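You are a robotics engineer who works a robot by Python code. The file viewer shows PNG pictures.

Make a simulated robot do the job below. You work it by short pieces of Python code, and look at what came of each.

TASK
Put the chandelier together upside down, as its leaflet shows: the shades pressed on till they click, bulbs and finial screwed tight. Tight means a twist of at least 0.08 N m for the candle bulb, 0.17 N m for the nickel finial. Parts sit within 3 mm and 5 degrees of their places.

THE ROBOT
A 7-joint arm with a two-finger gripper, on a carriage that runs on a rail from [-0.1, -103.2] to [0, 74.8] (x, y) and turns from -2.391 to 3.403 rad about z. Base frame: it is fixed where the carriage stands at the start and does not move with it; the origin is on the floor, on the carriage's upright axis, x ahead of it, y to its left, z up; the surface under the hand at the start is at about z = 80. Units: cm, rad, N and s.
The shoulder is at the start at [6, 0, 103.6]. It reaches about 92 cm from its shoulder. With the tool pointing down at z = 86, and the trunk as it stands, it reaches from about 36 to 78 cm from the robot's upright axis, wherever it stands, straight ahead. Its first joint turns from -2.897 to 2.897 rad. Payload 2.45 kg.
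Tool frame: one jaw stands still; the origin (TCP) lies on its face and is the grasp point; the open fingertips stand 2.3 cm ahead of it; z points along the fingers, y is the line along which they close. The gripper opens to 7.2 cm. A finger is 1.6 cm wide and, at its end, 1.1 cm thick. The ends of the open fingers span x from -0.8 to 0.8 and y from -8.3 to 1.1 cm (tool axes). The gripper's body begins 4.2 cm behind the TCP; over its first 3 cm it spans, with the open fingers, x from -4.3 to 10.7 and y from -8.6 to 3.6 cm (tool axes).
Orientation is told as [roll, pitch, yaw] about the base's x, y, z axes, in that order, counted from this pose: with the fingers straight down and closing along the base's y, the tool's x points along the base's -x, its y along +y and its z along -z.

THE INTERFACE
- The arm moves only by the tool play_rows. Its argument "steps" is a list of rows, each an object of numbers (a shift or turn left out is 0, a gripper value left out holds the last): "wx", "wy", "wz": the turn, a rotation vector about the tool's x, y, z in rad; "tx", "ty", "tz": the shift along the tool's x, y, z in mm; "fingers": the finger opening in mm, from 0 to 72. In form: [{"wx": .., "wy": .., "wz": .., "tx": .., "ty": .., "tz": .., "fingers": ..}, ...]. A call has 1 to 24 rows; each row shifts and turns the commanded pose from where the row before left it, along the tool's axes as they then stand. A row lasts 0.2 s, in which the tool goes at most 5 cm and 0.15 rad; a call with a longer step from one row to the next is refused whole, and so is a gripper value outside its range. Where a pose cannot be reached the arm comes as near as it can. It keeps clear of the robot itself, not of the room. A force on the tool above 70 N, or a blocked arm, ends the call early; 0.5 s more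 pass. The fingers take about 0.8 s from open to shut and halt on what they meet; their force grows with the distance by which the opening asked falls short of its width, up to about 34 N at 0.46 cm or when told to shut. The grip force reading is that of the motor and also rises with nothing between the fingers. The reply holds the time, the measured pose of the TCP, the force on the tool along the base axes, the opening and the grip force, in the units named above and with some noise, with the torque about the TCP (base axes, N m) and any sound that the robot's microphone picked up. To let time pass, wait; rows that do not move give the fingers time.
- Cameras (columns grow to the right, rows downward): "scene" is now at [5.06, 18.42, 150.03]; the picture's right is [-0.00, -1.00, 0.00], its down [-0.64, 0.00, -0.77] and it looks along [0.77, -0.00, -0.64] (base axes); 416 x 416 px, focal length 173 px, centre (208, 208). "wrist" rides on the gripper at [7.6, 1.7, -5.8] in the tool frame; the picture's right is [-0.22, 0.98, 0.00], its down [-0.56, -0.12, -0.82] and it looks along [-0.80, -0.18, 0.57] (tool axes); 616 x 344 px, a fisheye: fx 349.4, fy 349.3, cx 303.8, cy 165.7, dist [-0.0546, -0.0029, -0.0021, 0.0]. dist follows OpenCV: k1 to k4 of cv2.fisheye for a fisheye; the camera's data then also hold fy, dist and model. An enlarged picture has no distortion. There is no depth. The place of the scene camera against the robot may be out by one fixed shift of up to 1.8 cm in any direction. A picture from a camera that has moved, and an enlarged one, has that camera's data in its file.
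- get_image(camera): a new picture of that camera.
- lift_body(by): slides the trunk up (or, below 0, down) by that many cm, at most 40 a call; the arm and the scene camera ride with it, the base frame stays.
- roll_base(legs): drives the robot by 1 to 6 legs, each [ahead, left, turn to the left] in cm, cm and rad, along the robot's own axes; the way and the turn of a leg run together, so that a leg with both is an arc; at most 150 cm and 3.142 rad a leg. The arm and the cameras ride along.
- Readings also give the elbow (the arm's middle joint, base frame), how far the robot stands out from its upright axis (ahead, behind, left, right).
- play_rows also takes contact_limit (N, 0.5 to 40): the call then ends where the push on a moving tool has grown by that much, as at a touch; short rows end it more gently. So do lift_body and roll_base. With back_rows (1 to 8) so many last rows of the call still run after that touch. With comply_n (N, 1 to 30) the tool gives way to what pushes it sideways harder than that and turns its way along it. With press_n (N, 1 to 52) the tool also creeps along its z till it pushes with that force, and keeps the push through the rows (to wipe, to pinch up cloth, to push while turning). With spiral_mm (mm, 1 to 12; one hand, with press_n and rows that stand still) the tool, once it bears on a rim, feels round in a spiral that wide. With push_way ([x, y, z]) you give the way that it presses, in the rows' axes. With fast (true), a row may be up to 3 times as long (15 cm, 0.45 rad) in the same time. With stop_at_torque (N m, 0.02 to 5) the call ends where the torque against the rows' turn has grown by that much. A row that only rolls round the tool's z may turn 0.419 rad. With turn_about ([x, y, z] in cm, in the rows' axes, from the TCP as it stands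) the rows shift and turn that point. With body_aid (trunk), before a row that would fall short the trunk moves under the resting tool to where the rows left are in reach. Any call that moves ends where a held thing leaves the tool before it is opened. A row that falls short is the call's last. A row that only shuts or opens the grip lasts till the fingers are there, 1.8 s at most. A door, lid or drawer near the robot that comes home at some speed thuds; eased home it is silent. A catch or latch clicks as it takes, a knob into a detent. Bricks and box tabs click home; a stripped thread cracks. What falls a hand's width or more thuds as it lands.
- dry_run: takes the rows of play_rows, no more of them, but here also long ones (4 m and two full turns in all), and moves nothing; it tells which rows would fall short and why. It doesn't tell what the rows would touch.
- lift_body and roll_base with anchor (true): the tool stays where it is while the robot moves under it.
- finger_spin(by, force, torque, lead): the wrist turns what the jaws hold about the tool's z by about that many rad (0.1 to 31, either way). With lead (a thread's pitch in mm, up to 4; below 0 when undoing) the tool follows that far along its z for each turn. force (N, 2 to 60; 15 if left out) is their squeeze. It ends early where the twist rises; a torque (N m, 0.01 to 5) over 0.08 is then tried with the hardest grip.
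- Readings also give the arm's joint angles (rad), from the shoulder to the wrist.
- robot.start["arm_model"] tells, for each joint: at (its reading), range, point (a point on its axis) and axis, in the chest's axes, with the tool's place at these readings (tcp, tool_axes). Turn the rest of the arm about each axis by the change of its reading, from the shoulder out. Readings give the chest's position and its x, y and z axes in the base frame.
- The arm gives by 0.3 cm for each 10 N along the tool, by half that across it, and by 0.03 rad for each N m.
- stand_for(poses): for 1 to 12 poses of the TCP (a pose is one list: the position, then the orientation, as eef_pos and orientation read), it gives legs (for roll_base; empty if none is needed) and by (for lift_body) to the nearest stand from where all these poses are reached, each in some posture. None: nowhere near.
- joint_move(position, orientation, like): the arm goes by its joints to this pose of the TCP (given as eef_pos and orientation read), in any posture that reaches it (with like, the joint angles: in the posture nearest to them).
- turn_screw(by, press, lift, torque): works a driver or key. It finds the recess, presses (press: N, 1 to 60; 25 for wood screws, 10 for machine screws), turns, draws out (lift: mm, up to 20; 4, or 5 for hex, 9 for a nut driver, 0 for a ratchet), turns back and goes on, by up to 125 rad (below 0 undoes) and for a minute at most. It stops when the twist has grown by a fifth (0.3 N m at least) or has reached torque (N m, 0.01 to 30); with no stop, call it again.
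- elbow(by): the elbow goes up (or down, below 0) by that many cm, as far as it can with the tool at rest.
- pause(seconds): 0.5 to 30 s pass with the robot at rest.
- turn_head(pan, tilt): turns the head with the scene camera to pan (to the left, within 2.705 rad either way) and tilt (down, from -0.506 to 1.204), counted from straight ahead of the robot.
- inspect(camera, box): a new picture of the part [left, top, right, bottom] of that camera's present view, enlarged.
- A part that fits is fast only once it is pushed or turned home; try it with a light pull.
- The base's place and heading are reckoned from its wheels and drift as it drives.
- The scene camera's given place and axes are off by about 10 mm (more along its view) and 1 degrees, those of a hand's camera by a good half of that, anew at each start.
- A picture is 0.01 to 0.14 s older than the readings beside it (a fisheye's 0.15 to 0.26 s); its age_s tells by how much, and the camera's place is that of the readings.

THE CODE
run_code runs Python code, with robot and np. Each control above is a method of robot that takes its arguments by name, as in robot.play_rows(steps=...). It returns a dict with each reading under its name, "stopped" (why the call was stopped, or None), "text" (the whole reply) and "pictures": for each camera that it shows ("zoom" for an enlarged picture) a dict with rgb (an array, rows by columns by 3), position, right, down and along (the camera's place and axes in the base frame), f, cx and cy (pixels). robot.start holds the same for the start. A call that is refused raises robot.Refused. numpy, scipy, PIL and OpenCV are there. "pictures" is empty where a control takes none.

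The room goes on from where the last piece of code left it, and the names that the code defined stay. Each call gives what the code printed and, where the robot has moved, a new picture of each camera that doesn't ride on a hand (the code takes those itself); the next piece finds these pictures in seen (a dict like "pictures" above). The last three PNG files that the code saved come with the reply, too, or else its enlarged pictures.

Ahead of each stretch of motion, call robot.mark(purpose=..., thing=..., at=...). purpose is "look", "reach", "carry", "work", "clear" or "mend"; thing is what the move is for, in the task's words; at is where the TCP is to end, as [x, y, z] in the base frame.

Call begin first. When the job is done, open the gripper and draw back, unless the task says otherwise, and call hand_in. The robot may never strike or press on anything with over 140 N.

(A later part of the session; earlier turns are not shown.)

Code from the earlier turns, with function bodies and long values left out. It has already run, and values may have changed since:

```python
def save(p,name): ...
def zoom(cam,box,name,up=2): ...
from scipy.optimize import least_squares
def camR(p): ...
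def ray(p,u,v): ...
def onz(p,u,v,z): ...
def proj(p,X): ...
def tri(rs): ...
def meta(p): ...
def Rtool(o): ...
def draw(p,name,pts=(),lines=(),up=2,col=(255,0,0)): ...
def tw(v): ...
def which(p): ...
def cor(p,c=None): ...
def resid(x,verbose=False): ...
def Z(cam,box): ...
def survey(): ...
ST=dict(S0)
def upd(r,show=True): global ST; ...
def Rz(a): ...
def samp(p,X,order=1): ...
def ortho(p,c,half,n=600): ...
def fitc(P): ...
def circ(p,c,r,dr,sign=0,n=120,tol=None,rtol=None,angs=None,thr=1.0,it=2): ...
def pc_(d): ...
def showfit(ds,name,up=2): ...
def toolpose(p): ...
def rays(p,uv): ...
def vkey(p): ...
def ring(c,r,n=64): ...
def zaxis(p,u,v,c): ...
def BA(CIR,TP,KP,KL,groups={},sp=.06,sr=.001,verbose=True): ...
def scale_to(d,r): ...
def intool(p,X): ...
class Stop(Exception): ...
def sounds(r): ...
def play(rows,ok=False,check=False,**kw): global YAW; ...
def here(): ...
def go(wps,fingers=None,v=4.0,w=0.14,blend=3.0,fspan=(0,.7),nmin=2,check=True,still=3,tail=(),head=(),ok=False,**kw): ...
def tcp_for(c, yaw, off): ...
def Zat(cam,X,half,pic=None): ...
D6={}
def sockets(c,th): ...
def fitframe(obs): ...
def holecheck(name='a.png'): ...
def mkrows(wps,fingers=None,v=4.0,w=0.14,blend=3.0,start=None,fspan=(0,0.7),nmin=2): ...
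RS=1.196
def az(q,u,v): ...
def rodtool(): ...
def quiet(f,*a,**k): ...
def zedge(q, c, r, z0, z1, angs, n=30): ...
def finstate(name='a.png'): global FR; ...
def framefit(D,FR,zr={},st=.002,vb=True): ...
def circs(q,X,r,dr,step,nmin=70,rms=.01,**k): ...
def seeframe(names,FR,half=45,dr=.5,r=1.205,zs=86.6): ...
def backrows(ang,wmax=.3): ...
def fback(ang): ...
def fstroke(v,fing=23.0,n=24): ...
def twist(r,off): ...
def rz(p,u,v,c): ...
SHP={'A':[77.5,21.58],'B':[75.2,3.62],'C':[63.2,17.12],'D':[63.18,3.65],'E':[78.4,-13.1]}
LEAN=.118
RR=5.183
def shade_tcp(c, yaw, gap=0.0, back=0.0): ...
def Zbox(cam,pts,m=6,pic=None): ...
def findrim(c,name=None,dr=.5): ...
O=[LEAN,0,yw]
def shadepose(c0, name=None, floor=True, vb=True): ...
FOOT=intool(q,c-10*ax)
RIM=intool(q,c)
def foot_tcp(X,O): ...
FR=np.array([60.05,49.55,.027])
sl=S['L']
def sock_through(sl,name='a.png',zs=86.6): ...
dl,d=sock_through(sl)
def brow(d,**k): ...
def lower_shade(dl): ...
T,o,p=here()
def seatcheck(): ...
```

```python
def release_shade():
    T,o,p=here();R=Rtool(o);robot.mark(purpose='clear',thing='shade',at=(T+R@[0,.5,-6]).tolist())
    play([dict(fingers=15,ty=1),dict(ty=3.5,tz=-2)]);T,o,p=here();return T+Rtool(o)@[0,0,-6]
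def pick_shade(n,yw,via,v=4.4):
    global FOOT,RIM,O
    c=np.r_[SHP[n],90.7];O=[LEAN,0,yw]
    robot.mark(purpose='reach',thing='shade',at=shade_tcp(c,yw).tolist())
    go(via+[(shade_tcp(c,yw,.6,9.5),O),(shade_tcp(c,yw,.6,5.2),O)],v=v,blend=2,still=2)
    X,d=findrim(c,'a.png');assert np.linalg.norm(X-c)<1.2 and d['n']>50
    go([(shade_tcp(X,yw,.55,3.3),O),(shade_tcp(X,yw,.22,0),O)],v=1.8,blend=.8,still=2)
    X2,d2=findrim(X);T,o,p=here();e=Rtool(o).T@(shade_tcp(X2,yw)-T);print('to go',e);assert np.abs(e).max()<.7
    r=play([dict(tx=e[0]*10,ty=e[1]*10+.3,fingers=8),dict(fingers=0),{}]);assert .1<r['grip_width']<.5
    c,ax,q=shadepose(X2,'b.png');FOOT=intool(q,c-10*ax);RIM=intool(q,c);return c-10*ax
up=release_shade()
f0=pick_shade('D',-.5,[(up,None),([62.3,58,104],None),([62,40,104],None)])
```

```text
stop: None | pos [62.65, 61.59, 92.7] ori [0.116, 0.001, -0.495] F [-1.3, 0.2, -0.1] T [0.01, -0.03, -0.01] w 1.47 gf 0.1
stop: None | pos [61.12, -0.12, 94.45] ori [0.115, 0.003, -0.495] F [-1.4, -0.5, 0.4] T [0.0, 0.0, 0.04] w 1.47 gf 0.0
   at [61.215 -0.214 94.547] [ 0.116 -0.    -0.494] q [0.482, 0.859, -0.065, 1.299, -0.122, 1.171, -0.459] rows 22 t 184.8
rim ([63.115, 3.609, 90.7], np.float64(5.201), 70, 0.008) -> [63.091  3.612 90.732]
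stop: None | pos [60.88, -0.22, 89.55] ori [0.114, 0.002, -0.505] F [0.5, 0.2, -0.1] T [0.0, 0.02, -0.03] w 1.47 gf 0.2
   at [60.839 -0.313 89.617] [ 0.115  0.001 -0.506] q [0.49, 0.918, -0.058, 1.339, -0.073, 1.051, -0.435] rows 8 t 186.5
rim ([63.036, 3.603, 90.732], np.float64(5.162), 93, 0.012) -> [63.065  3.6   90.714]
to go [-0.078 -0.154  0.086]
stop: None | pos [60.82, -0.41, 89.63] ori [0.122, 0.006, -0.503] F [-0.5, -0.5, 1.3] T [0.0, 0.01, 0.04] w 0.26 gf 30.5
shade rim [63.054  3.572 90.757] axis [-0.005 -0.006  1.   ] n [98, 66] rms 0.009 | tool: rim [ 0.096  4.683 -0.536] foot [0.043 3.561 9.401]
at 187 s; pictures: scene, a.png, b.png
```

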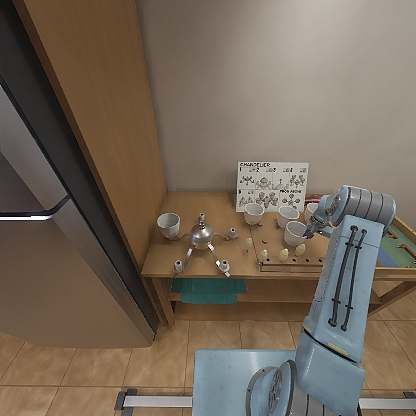

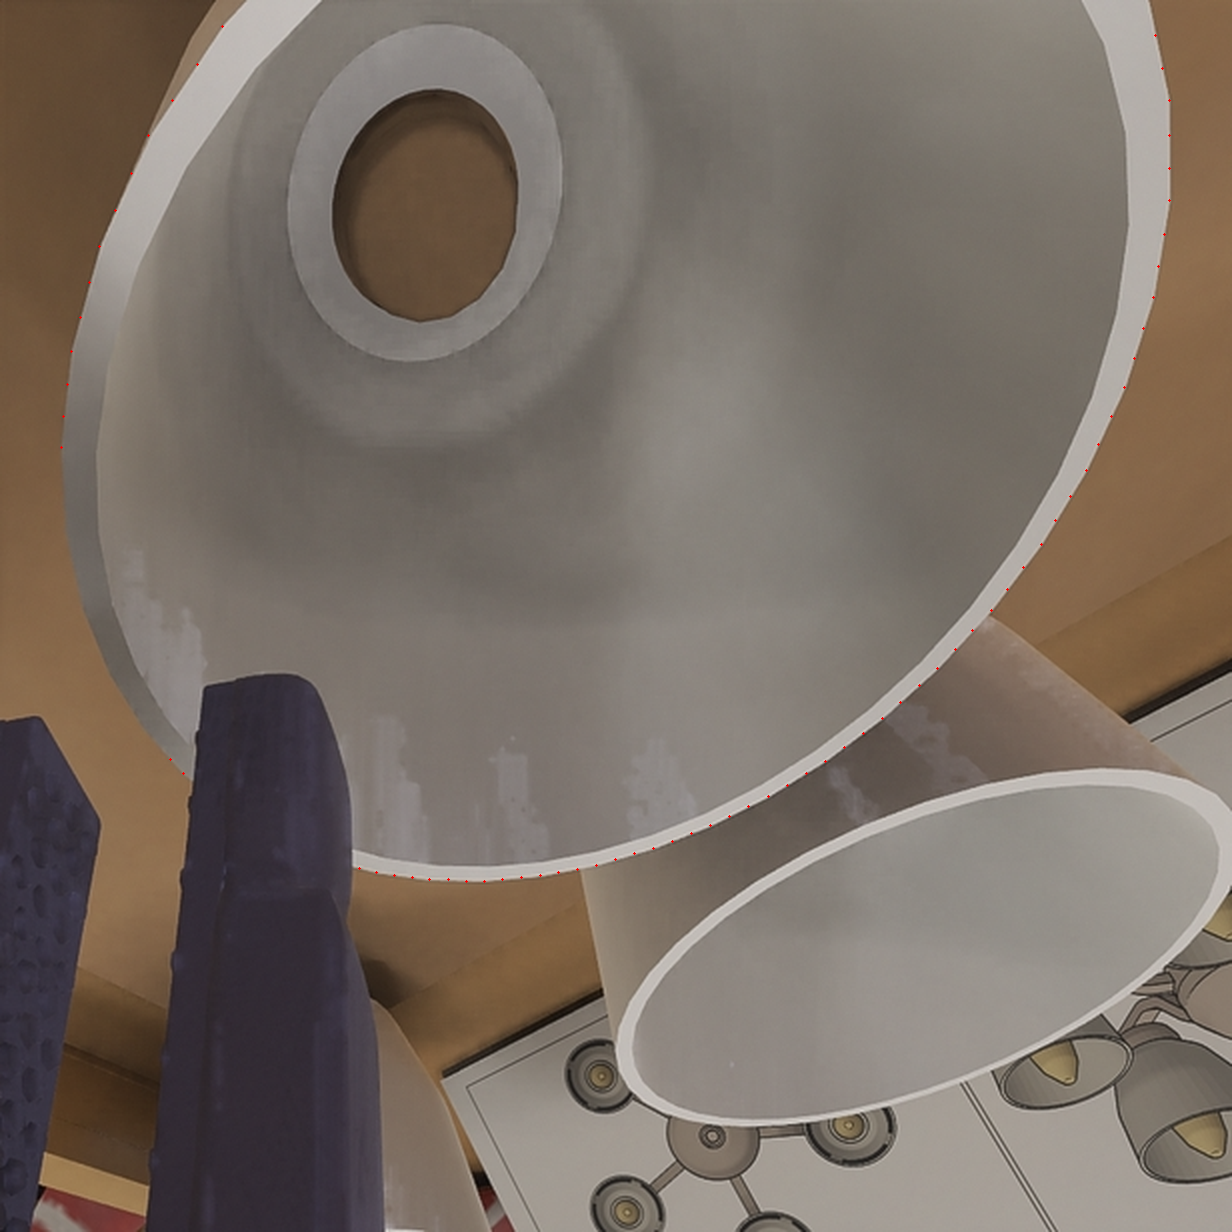

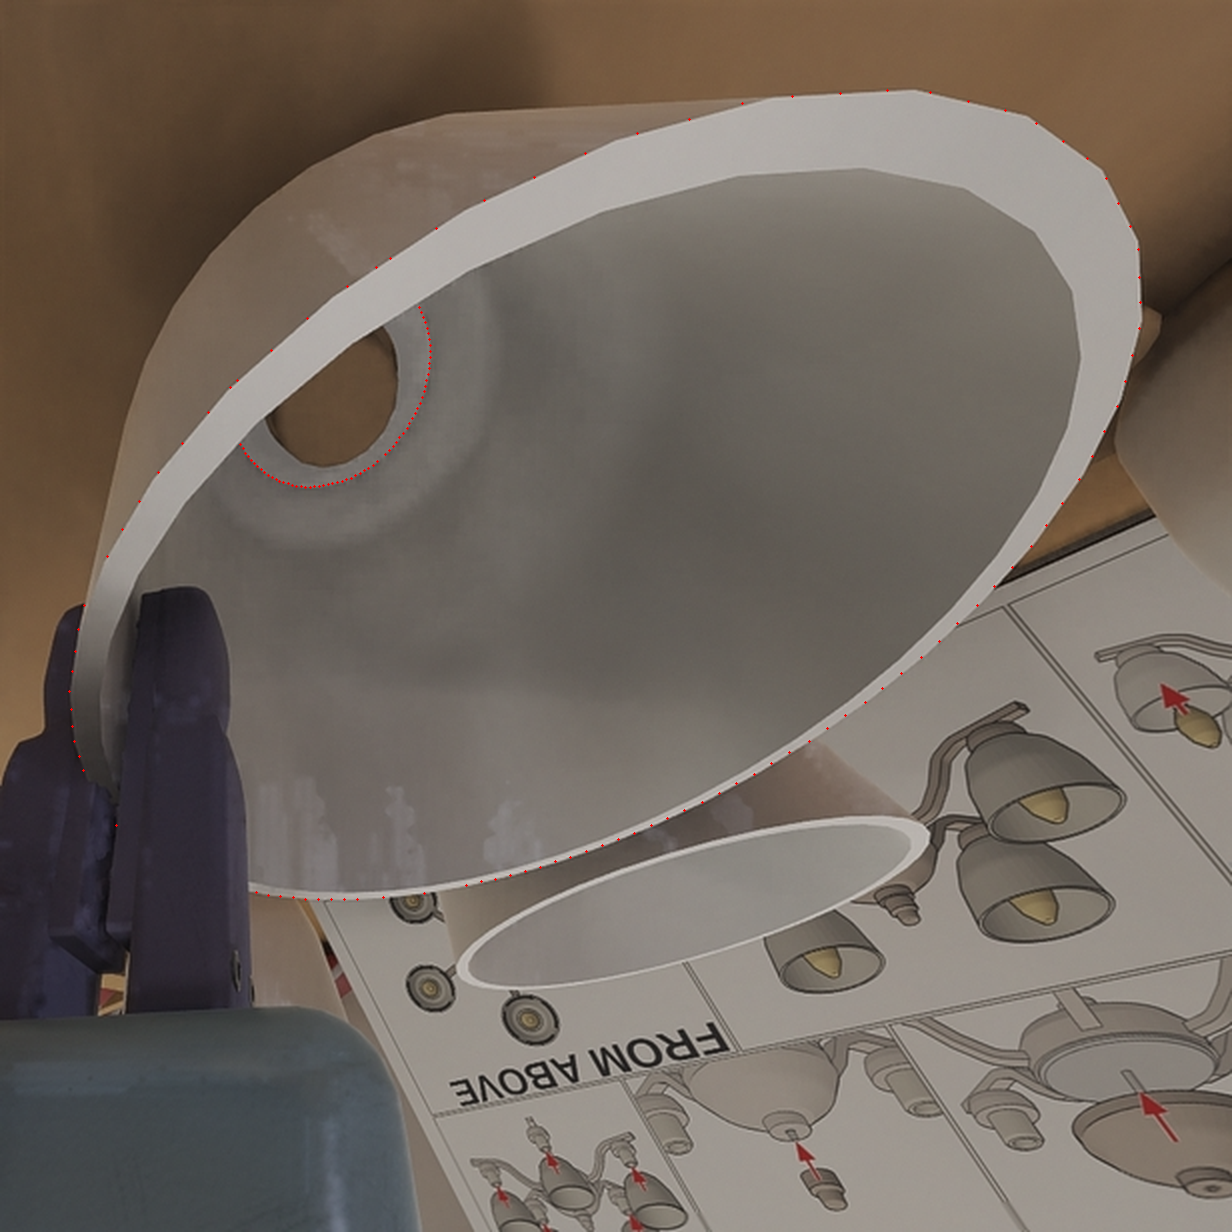

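```python
def scene_frame(names):
    S=sockets(FR[:2],FR[2]);obs={}
    for n in names:
        qq=Zat('scene',S[n],25);dd=circ(qq,S[n],1.21,.5,sign=-1,rtol=.12)
        if dd is not None and dd['n']>70: obs[n]=dd['c']
    x,e=fitframe(obs);print('scene frame',list(obs),x,round(e,3));return x
def sock_through(sl,name='a.png',zs=86.6):
    T,o,p=here();q=Z('wrist',[285,0,435,12]);X=np.array([sl[0],sl[1],zs+(T[2]-ST['eef_pos'][2])/2]);cp=cor(q)['position'];a0=np.degrees(np.arctan2(*(X-cp)[1::-1]))
    d=circs(q,X,.893,.3,.3,nmin=75,sign=1,rtol=.025,angs=(a0-85,a0+85),thr=1.0)
    foot=T+Rtool(o)@FOOT;print('socket',pc_(d),'foot',foot,'delta',d['c']-foot);showfit([d],name);return d['c']-foot,d
def carry_shade(f0,n,via,yw=None,v=4.4):
    global FOOT,RIM,O
    sl=sockets(FR[:2],FR[2])[n];O0=O;O=O if yw is None else [LEAN,0,yw]
    robot.mark(purpose='carry',thing='shade',at=foot_tcp(sl-[0,0,3.2],O).tolist())
    wp=([] if f0 is None else [(foot_tcp([f0[0],f0[1],93],O0),O0)])+[(foot_tcp(x,O),O) for x in via]+[(foot_tcp([sl[0],sl[1],94.5],O),O),(foot_tcp(sl+[0,0,1.0],O),O)]
    go(wp,v=v,blend=2.2,still=2)
    T,o,p=here();c,ax,q=shadepose(T+Rtool(o)@RIM,'b.png');FOOT=intool(q,c-10*ax);RIM=intool(q,c)
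    return sock_through(sl-[.15,0,0])
FR=scene_frame(['F','NL','NR','R'])
dl,d=carry_shade(f0,'NL',[[54,28,95.5],[47.5,50,95.5]])
```

```text
scene frame ['F', 'NL', 'NR', 'R'] [60.096 49.494  0.028] 0.007
stop: None | pos [44.12, 54.85, 96.18] ori [0.12, -0.006, -0.506] F [0.3, 0.3, -1.9] T [-0.08, 0.02, 0.04] w 0.26 gf 30.4
   at [44.156 54.748 96.307] [ 0.118 -0.007 -0.505] q [-0.541, 0.469, 0.049, 2.037, -0.099, 0.613, 0.881] rows 23 t 192.1
shade rim [46.273 58.786 97.433] axis [-0.002 -0.003  1.   ] n [76, 43] rms 0.06 | tool: rim [ 0.093  4.659 -0.581] foot [0.158 3.516 9.353]
socket ([46.306, 58.779, 86.663], np.float64(0.896), 72, 0.005) foot [46.298 58.815 87.433] delta [ 0.008 -0.036 -0.77 ]
at 192 s; pictures: scene, b.png, a.png
```

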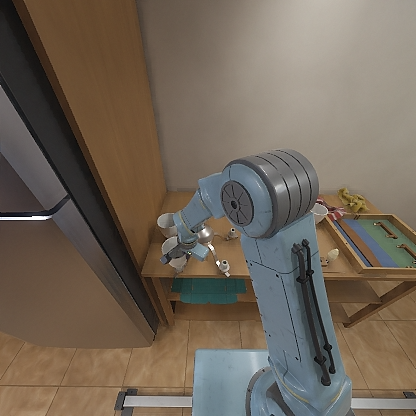

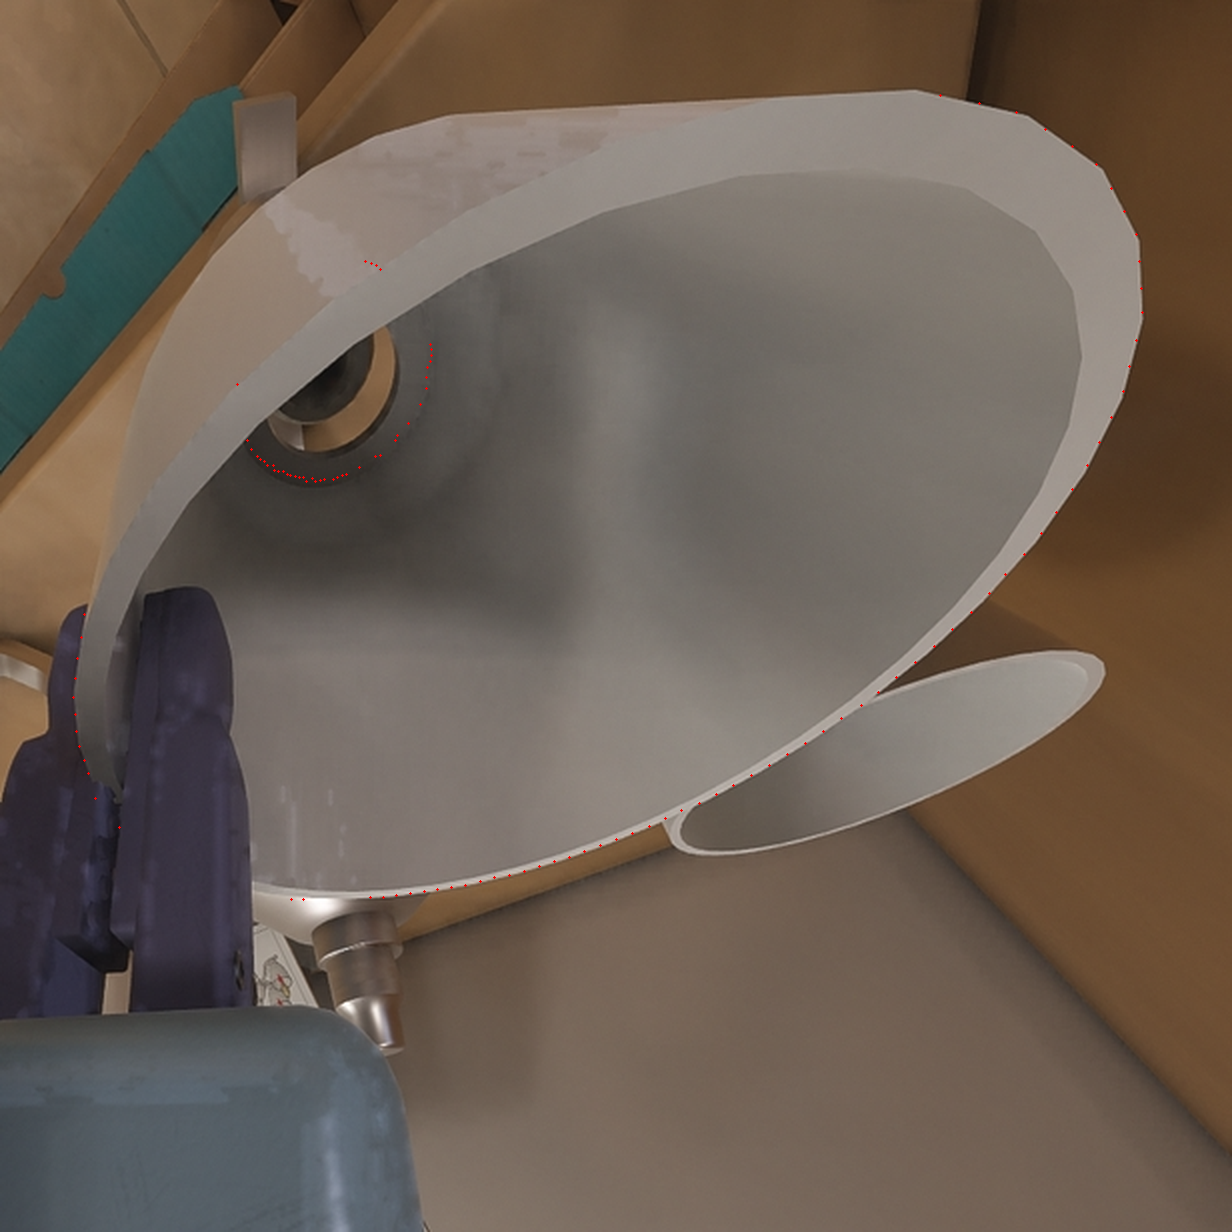

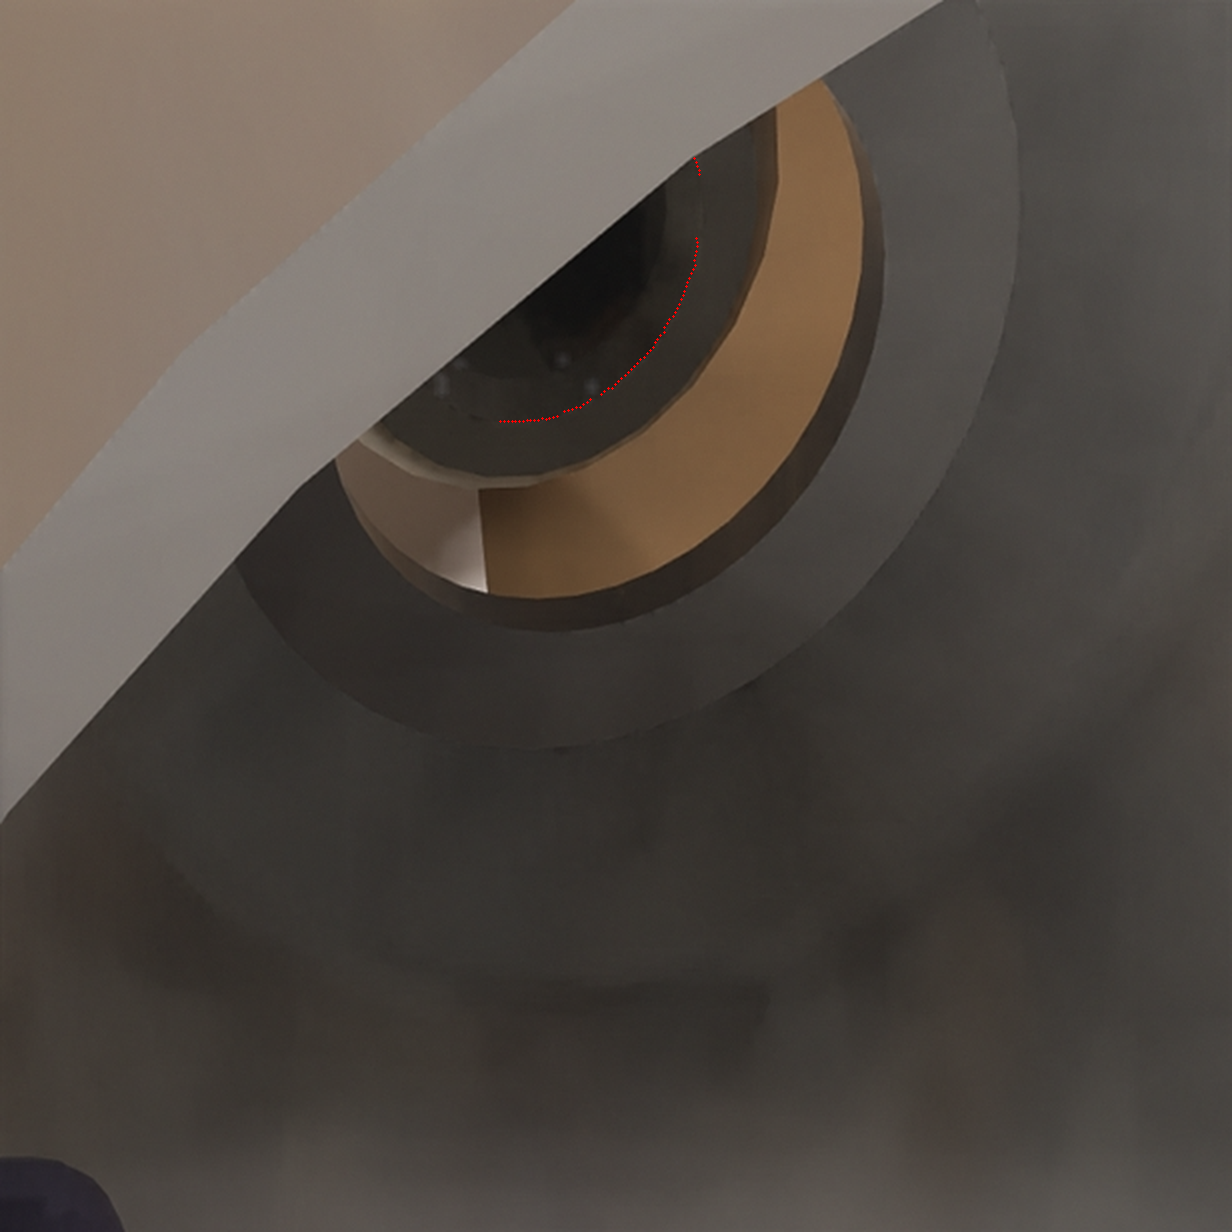

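```python
FOOT=np.array([0.043,3.561,9.401])
def carry_shade(f0,n,via,yw=None,v=4.4):
    global FOOT,RIM,O
    sl=sockets(FR[:2],FR[2])[n];O0=O;O=O if yw is None else [LEAN,0,yw]
    robot.mark(purpose='carry',thing='shade',at=foot_tcp(sl-[0,0,3.2],O).tolist())
    wp=([] if f0 is None else [(foot_tcp([f0[0],f0[1],93],O0),O0)])+[(foot_tcp(x,O),O) for x in via]+[(foot_tcp([sl[0],sl[1],94.5],O),O),(foot_tcp(sl+[0,0,1.0],O),O)]
    go(wp,v=v,blend=2.2,still=2)
    T,o,p=here();c,ax,q=shadepose(T+Rtool(o)@RIM,'b.png');print('foot moved in hand by',intool(q,c-10*ax)-FOOT)
    return sock_through(sl-[.15,0,0])
def press_shade(dl):
    r=lower_shade(dl);snap='snap' in r['text'];X=seatcheck()
    if snap:
        robot.mark(purpose='work',thing='shade',at=list(ST['eef_pos']));F=np.array(r['ft_force'])
        r=play([brow([F[0]*.012,F[1]*.012,.2+.03*max(F[2],0)]),{},{}]);X=seatcheck()
    zz=zoom('scene',[145,190,255,300],'c.png',3);draw(here()[2],'a.png');return snap
dl,d=sock_through(d['c']);print(press_shade(dl))
```

```text
socket ([46.303, 58.777, 86.663], np.float64(0.9), 74, 0.005) foot [46.422 58.804 87.392] delta [-0.12  -0.026 -0.728]
stop: stopped in row 14: the force on the tool changed by as much as was asked; the commanded pose now lies on the row's line, as far along as the tool got | pos [44.11, 54.82, 92.43] ori [0.116, -0.002, -0.502] F [2.0, 1.2, -2.5] T [0.02, 0.44, 0.11] w 0.26 gf 30.6
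   >> heard: snap
rim - socket top [-0.007  0.001  6.825] socket [46.225 58.824 86.748] 110
stop: None | pos [44.11, 54.82, 92.43] ori [0.116, -0.002, -0.502] F [0.0, -0.2, -9.3] T [-0.4, -0.19, -0.05] w 0.26 gf 30.7
rim - socket top [-0.007 -0.001  6.83 ] socket [46.226 58.834 86.746] 110
True
at 196 s; pictures: scene, c.png, a.png
```

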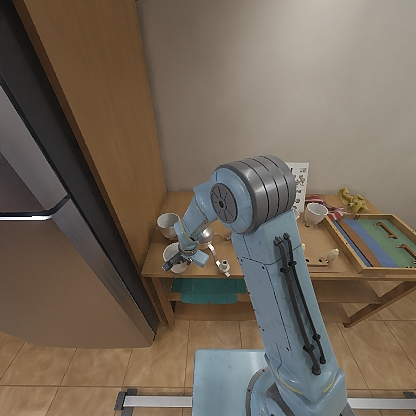

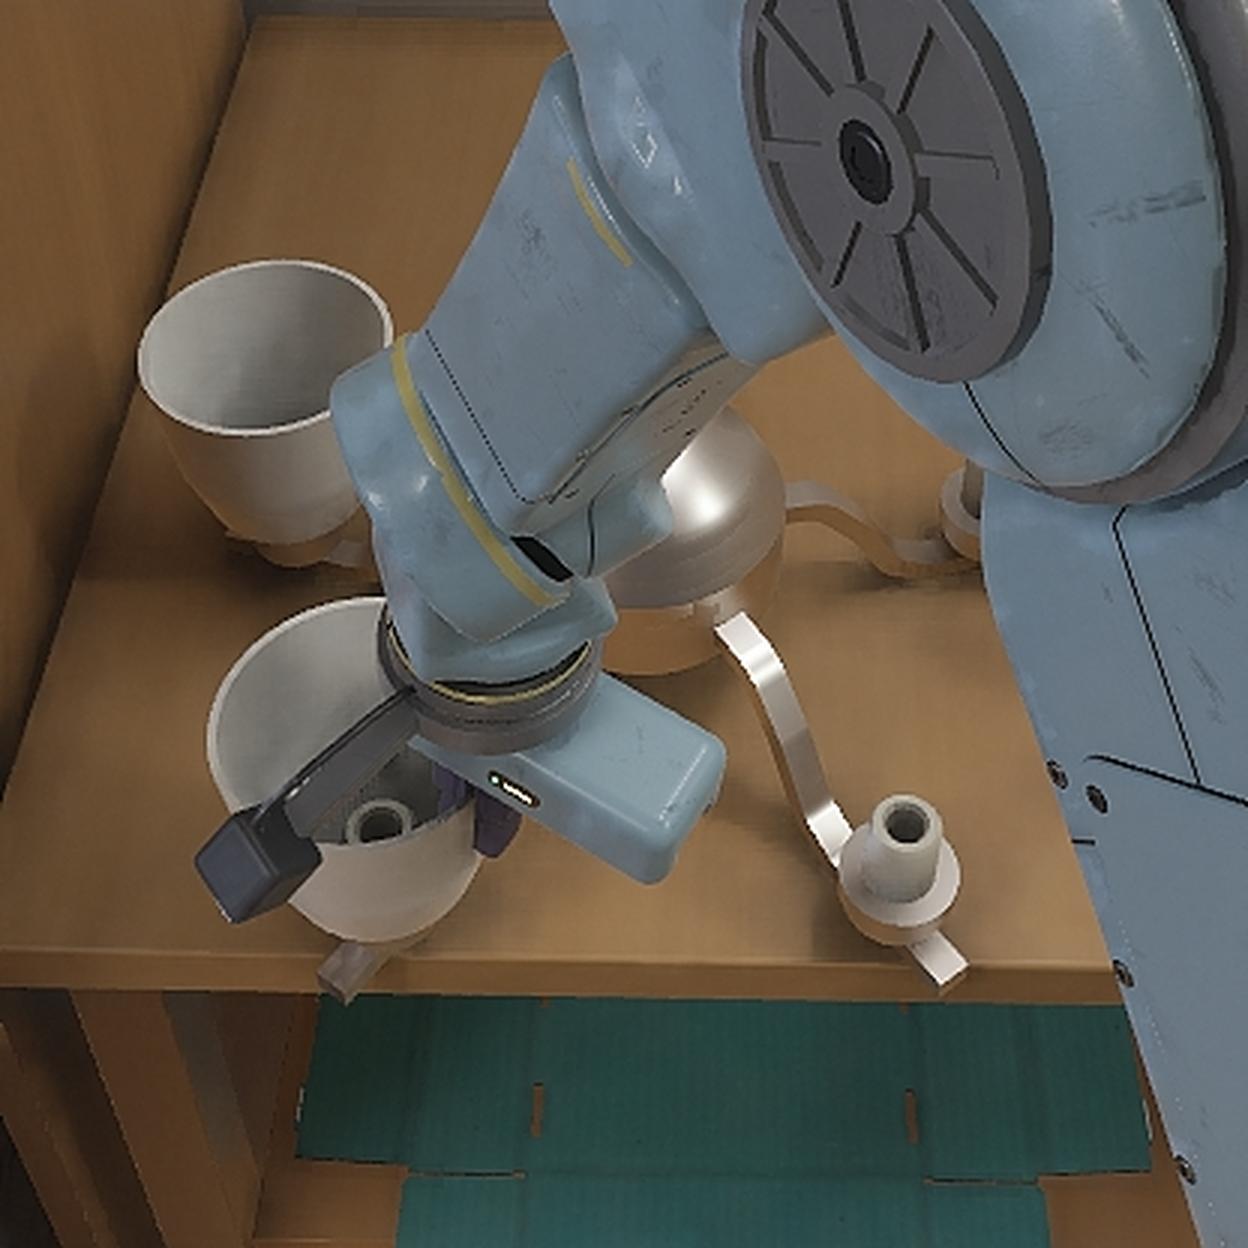

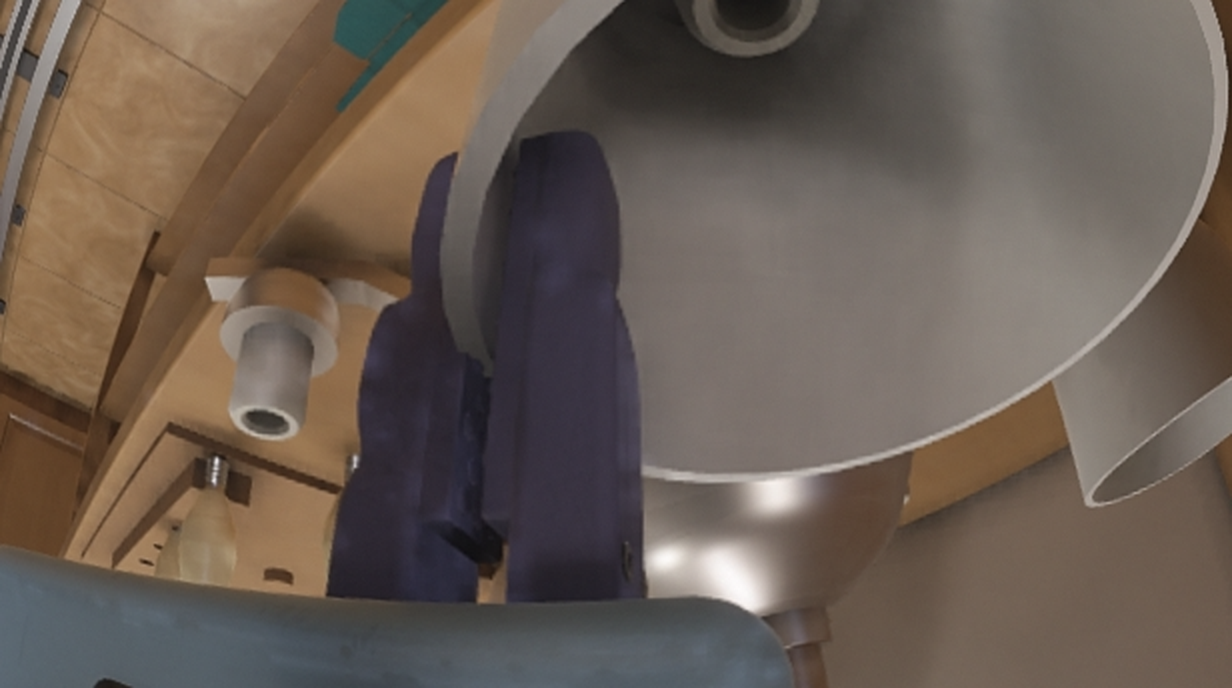

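```python
def press_shade(dl):
    r=lower_shade(dl);snap='snap' in r['text'];X=seatcheck()
    if snap:
        robot.mark(purpose='work',thing='shade',at=list(ST['eef_pos']));F=np.array(r['ft_force'])
        r=play([brow([F[0]*.012,F[1]*.012,max(.035*(F[2]+5.5),.05)]),{},{}]);X=seatcheck()
    zz=zoom('scene',[145,190,255,300],'c.png',3);draw(here()[2],'a.png');return snap
up=release_shade()
f0=pick_shade('A',-.9,[(up,None),([46,52,101.5],None)])
FR=scene_frame(['F','NR','R'])
dl,d=carry_shade(f0,'F',[])
```

```text
stop: None | pos [44.29, 55.18, 93.01] ori [0.116, -0.002, -0.502] F [-0.3, -0.1, 0.2] T [-0.02, -0.02, 0.0] w 1.49 gf 0.1
   >> heard: pop
stop: None | pos [73.93, 18.76, 94.46] ori [0.122, 0.0, -0.895] F [-0.2, 0.1, -0.2] T [0.01, 0.01, -0.01] w 1.49 gf 0.1
   at [73.899 18.685 94.682] [ 0.119 -0.001 -0.897] q [0.133, 0.995, -0.087, 1.007, -0.162, 1.258, 0.284] rows 18 t 200.8
rim ([77.334, 21.52, 90.7], np.float64(5.239), 66, 0.006) -> [77.269 21.556 90.8  ]
stop: None | pos [73.98, 18.79, 89.58] ori [0.122, 0.0, -0.895] F [0.8, -0.2, 0.0] T [-0.01, 0.01, -0.03] w 1.49 gf 0.1
   at [73.978 18.75  89.652] [ 0.12  -0.    -0.895] q [0.136, 1.052, -0.079, 1.04, -0.122, 1.147, 0.311] rows 8 t 202.5
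rim ([77.27, 21.671, 90.8], np.float64(5.073), 82, 0.008) -> [77.398 21.601 90.707]
to go [ 0.108 -0.209  0.121]
stop: None | pos [73.82, 18.79, 89.46] ori [0.118, -0.001, -0.895] F [0.8, 0.2, -0.3] T [-0.02, 0.03, 0.01] w 0.23 gf 30.9
shade rim [77.251 21.516 90.641] axis [-0.001 -0.004  1.   ] n [89, 56] rms 0.016 | tool: rim [-0.117  4.68  -0.695] foot [-0.098  3.553  9.241]
scene frame ['F', 'NR', 'R'] [60.091 49.482  0.029] 0.008
stop: None | pos [72.77, 47.34, 96.49] ori [0.128, -0.001, -0.905] F [0.3, 0.6, -1.8] T [-0.06, 0.06, -0.04] w 0.23 gf 31.0
   at [72.765 47.334 96.705] [ 0.124  0.001 -0.902] q [-0.314, 0.979, -0.133, 0.981, -0.169, 1.269, 0.721] rows 16 t 206.7
shade rim [76.44  50.077 97.977] axis [-0.006 -0.008  1.   ] n [78, 38] rms 0.033 | tool: rim [-0.123  4.705 -0.693] foot [-0.108  3.559  9.241]
foot moved in hand by [-0.01   0.006 -0.   ]
socket ([75.35, 50.082, 86.708], np.float64(0.988), 59, 0.004) foot [76.484 50.163 87.976] delta [-1.134 -0.081 -1.269]
at 207 s; pictures: scene, b.png, a.png
```

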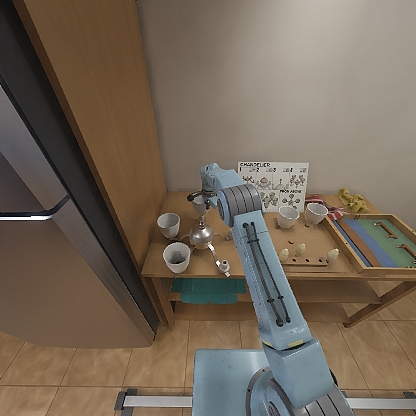

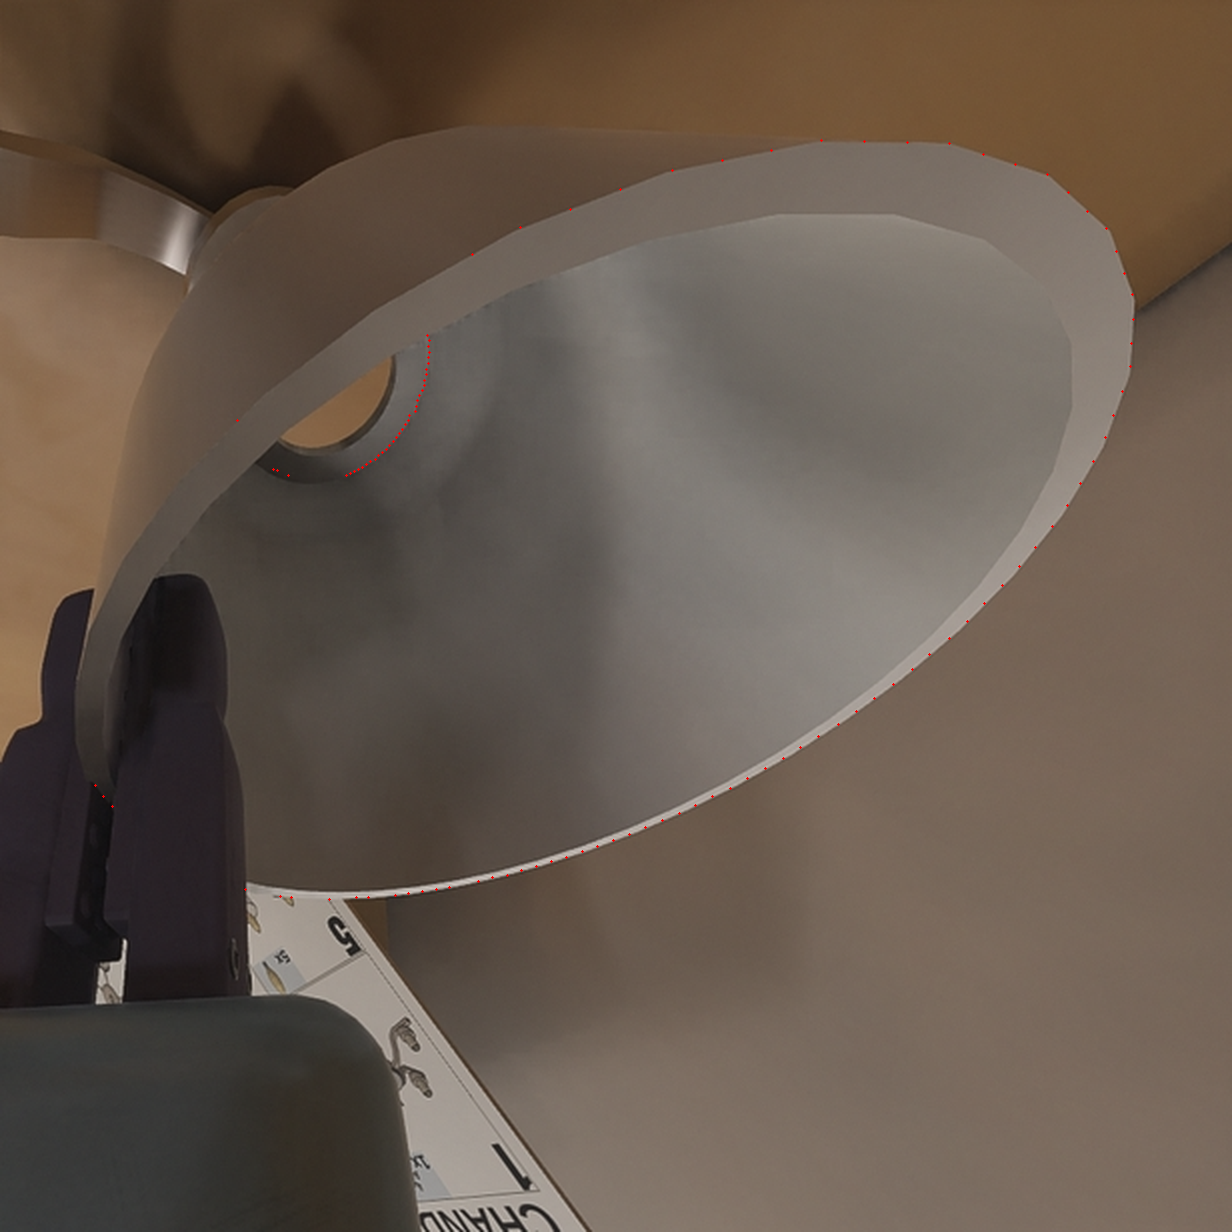

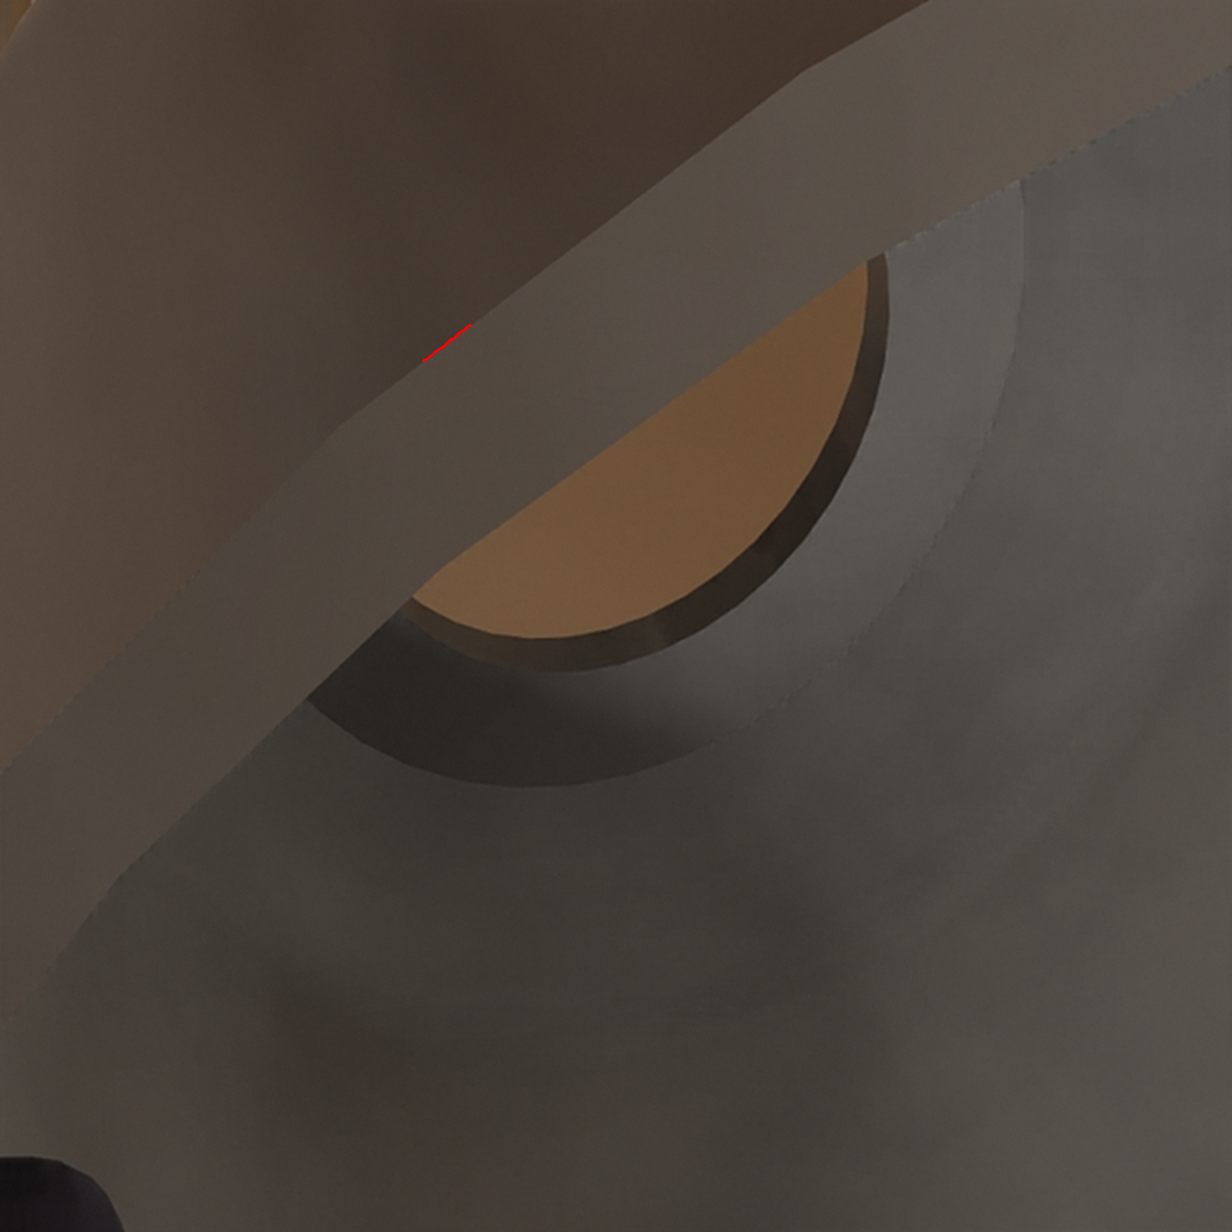

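```python
play([brow([-.08,-.1,-.45]),brow([-.07,-.08,-.45]),{},{}])
dl,d=sock_through([76.35,49.95,86.6]);zz=zoom('scene',[145,200,225,280],'c.png',3)
for n in ('L','NL'):
    s=sockets(FR[:2],FR[2])[n];print(n,s,pc_(circ(zz,s+[0,0,6.83],RR,.4,sign=-1)))
```

```text
stop: None | pos [72.7, 47.13, 95.68] ori [0.124, 0.0, -0.903] F [-1.0, -0.5, -1.4] T [-0.05, 0.09, -0.01] w 0.23 gf 30.8
socket ([76.38, 49.894, 86.589], np.float64(1.071), 47, 0.006) foot [76.45  49.918 86.924] delta [-0.07  -0.024 -0.334]
L [64.736 65.314 86.6  ] ([64.71, 65.313, 93.43], np.float64(5.193), 116, 0.015)
NL [46.469 58.792 86.6  ] ([46.53, 58.809, 93.43], np.float64(5.204), 115, 0.013)
at 208 s; pictures: scene, a.png, c.png
```

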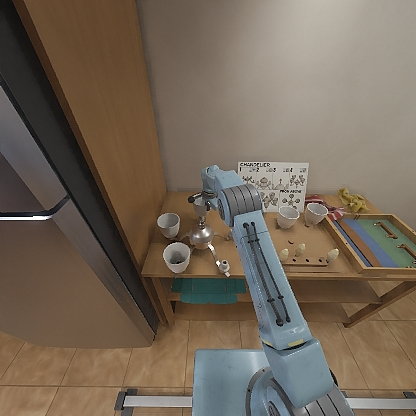

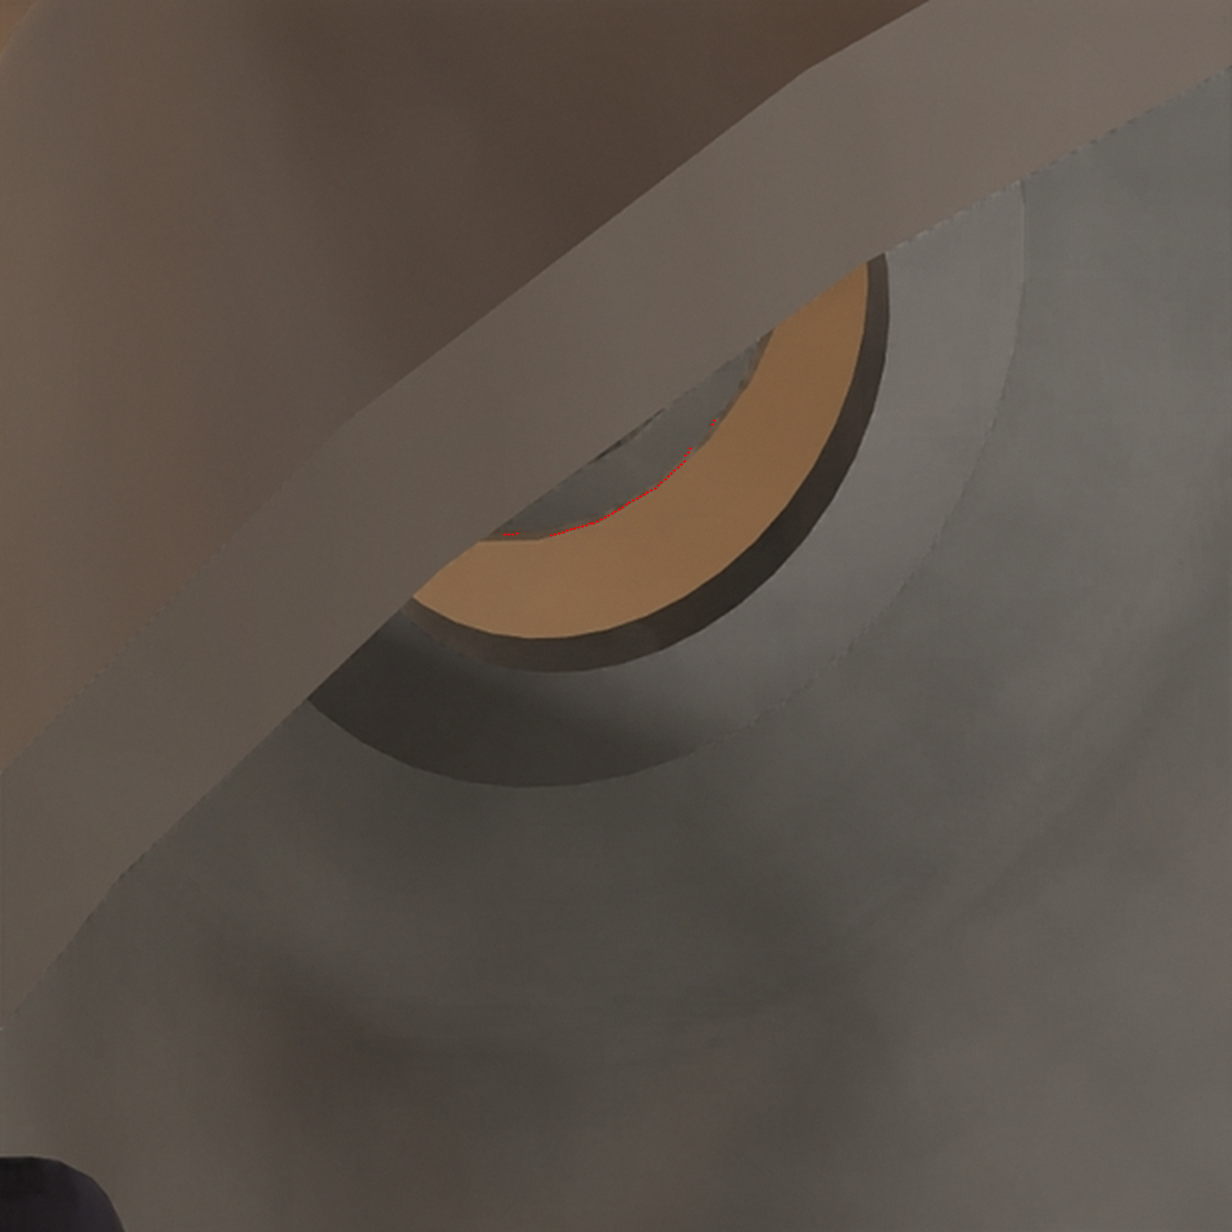

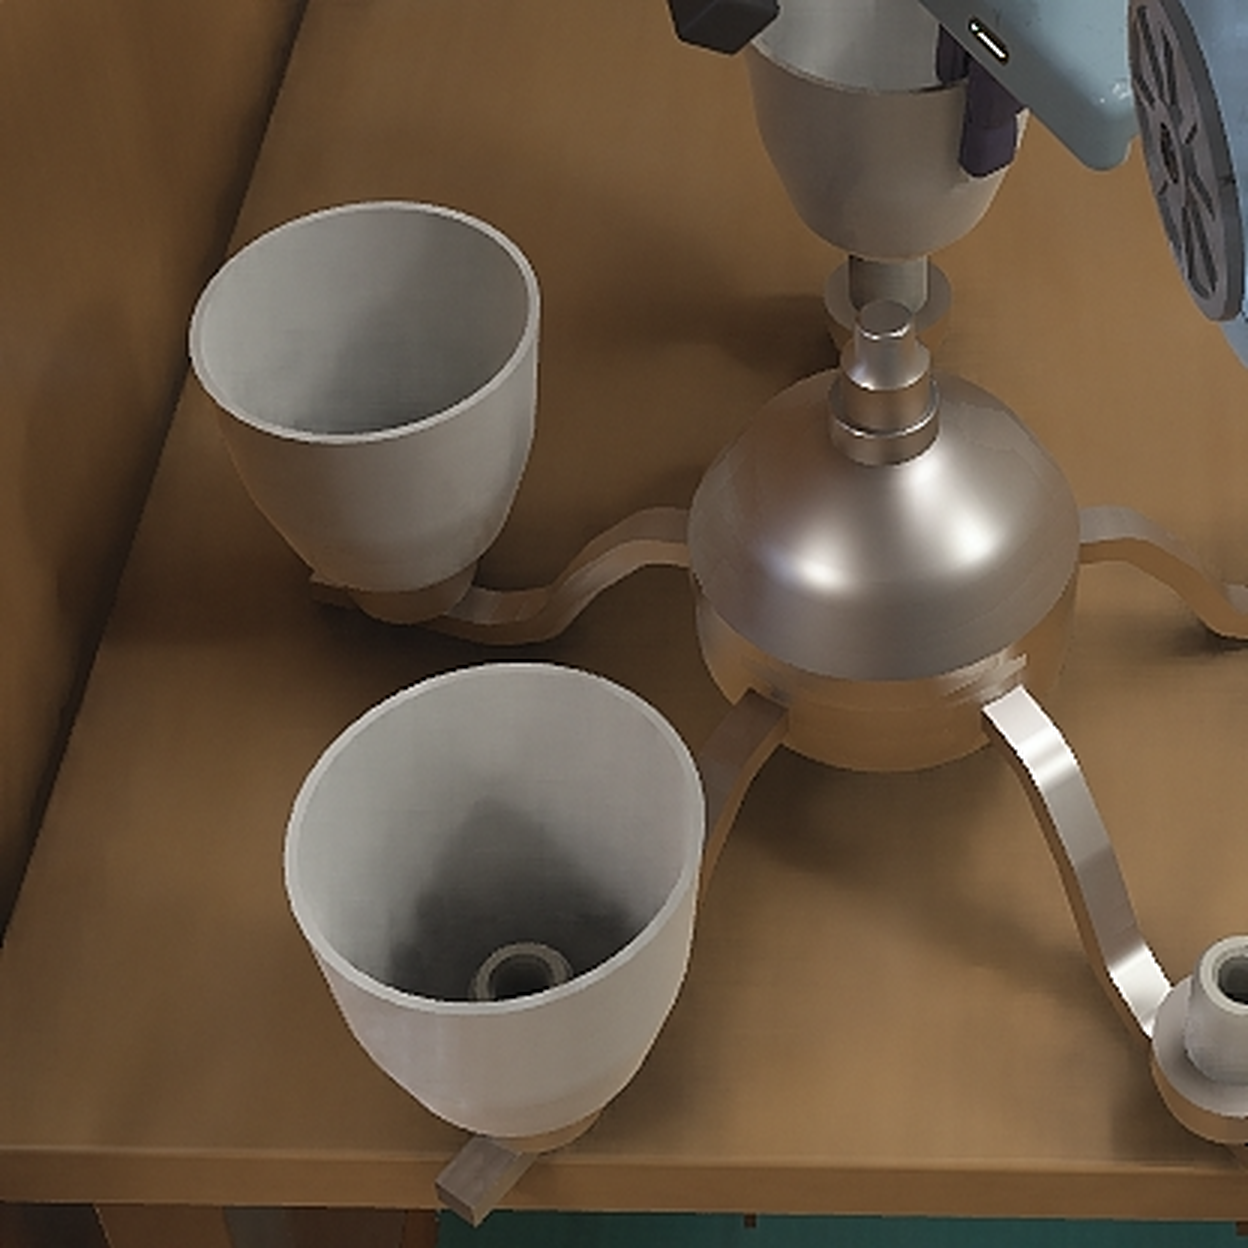

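```python
def fixr(q,uvs,z,r,c0):
    P=np.array([onz(cor(q),u/2,v/2,z) for u,v in uvs]);s=least_squares(lambda c:np.linalg.norm(P[:,:2]-c,axis=1)-r,c0[:2]);return s.x,np.abs(s.fun).max()
cs,e=fixr(d['p'],[(482,542),(540,540),(603,520),(660,487),(712,437),(755,373),(772,333)],86.4,1.39,[76.2,50]);T,o,p=here();foot=T+Rtool(o)@FOOT
dl=np.r_[cs,86.6]-foot;print(cs,e,dl);assert np.linalg.norm(dl[:2])<.5
def lower_shade(dl):
    h=max(-dl[2],.15)
    rows=[brow([dl[0]*.7,dl[1]*.7,-h*.2]),brow([dl[0]*.3,dl[1]*.3,-h*.5]),brow([0,0,-h*.3-.1]),brow([0,0,-.3])]+[brow([0,0,-.45])]*4+[brow([0,0,-.2])]*8
    return play(rows,ok=True,contact_limit=6)
print(press_shade(dl))
```

```text
[76.222 50.033] 0.008089638145345468 [-0.229  0.114 -0.324]
stop: stopped in row 15: the force on the tool changed by as much as was asked; the commanded pose now lies on the row's line, as far along as the tool got | pos [72.59, 47.26, 92.26] ori [0.118, 0.001, -0.905] F [2.2, 1.5, 0.1] T [-0.17, 0.3, 0.02] w 0.23 gf 30.4
   >> heard: snap
rim - socket top [-0.006  0.007  6.833] socket [76.169 49.886 86.807] 117
stop: None | pos [72.59, 47.27, 92.26] ori [0.118, 0.001, -0.905] F [-1.9, 0.8, -4.1] T [-0.27, 0.17, 0.02] w 0.23 gf 30.6
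rim - socket top [-0.005  0.005  6.831] socket [76.171 49.885 86.809] 118
True
at 212 s; pictures: scene, c.png, a.png
```

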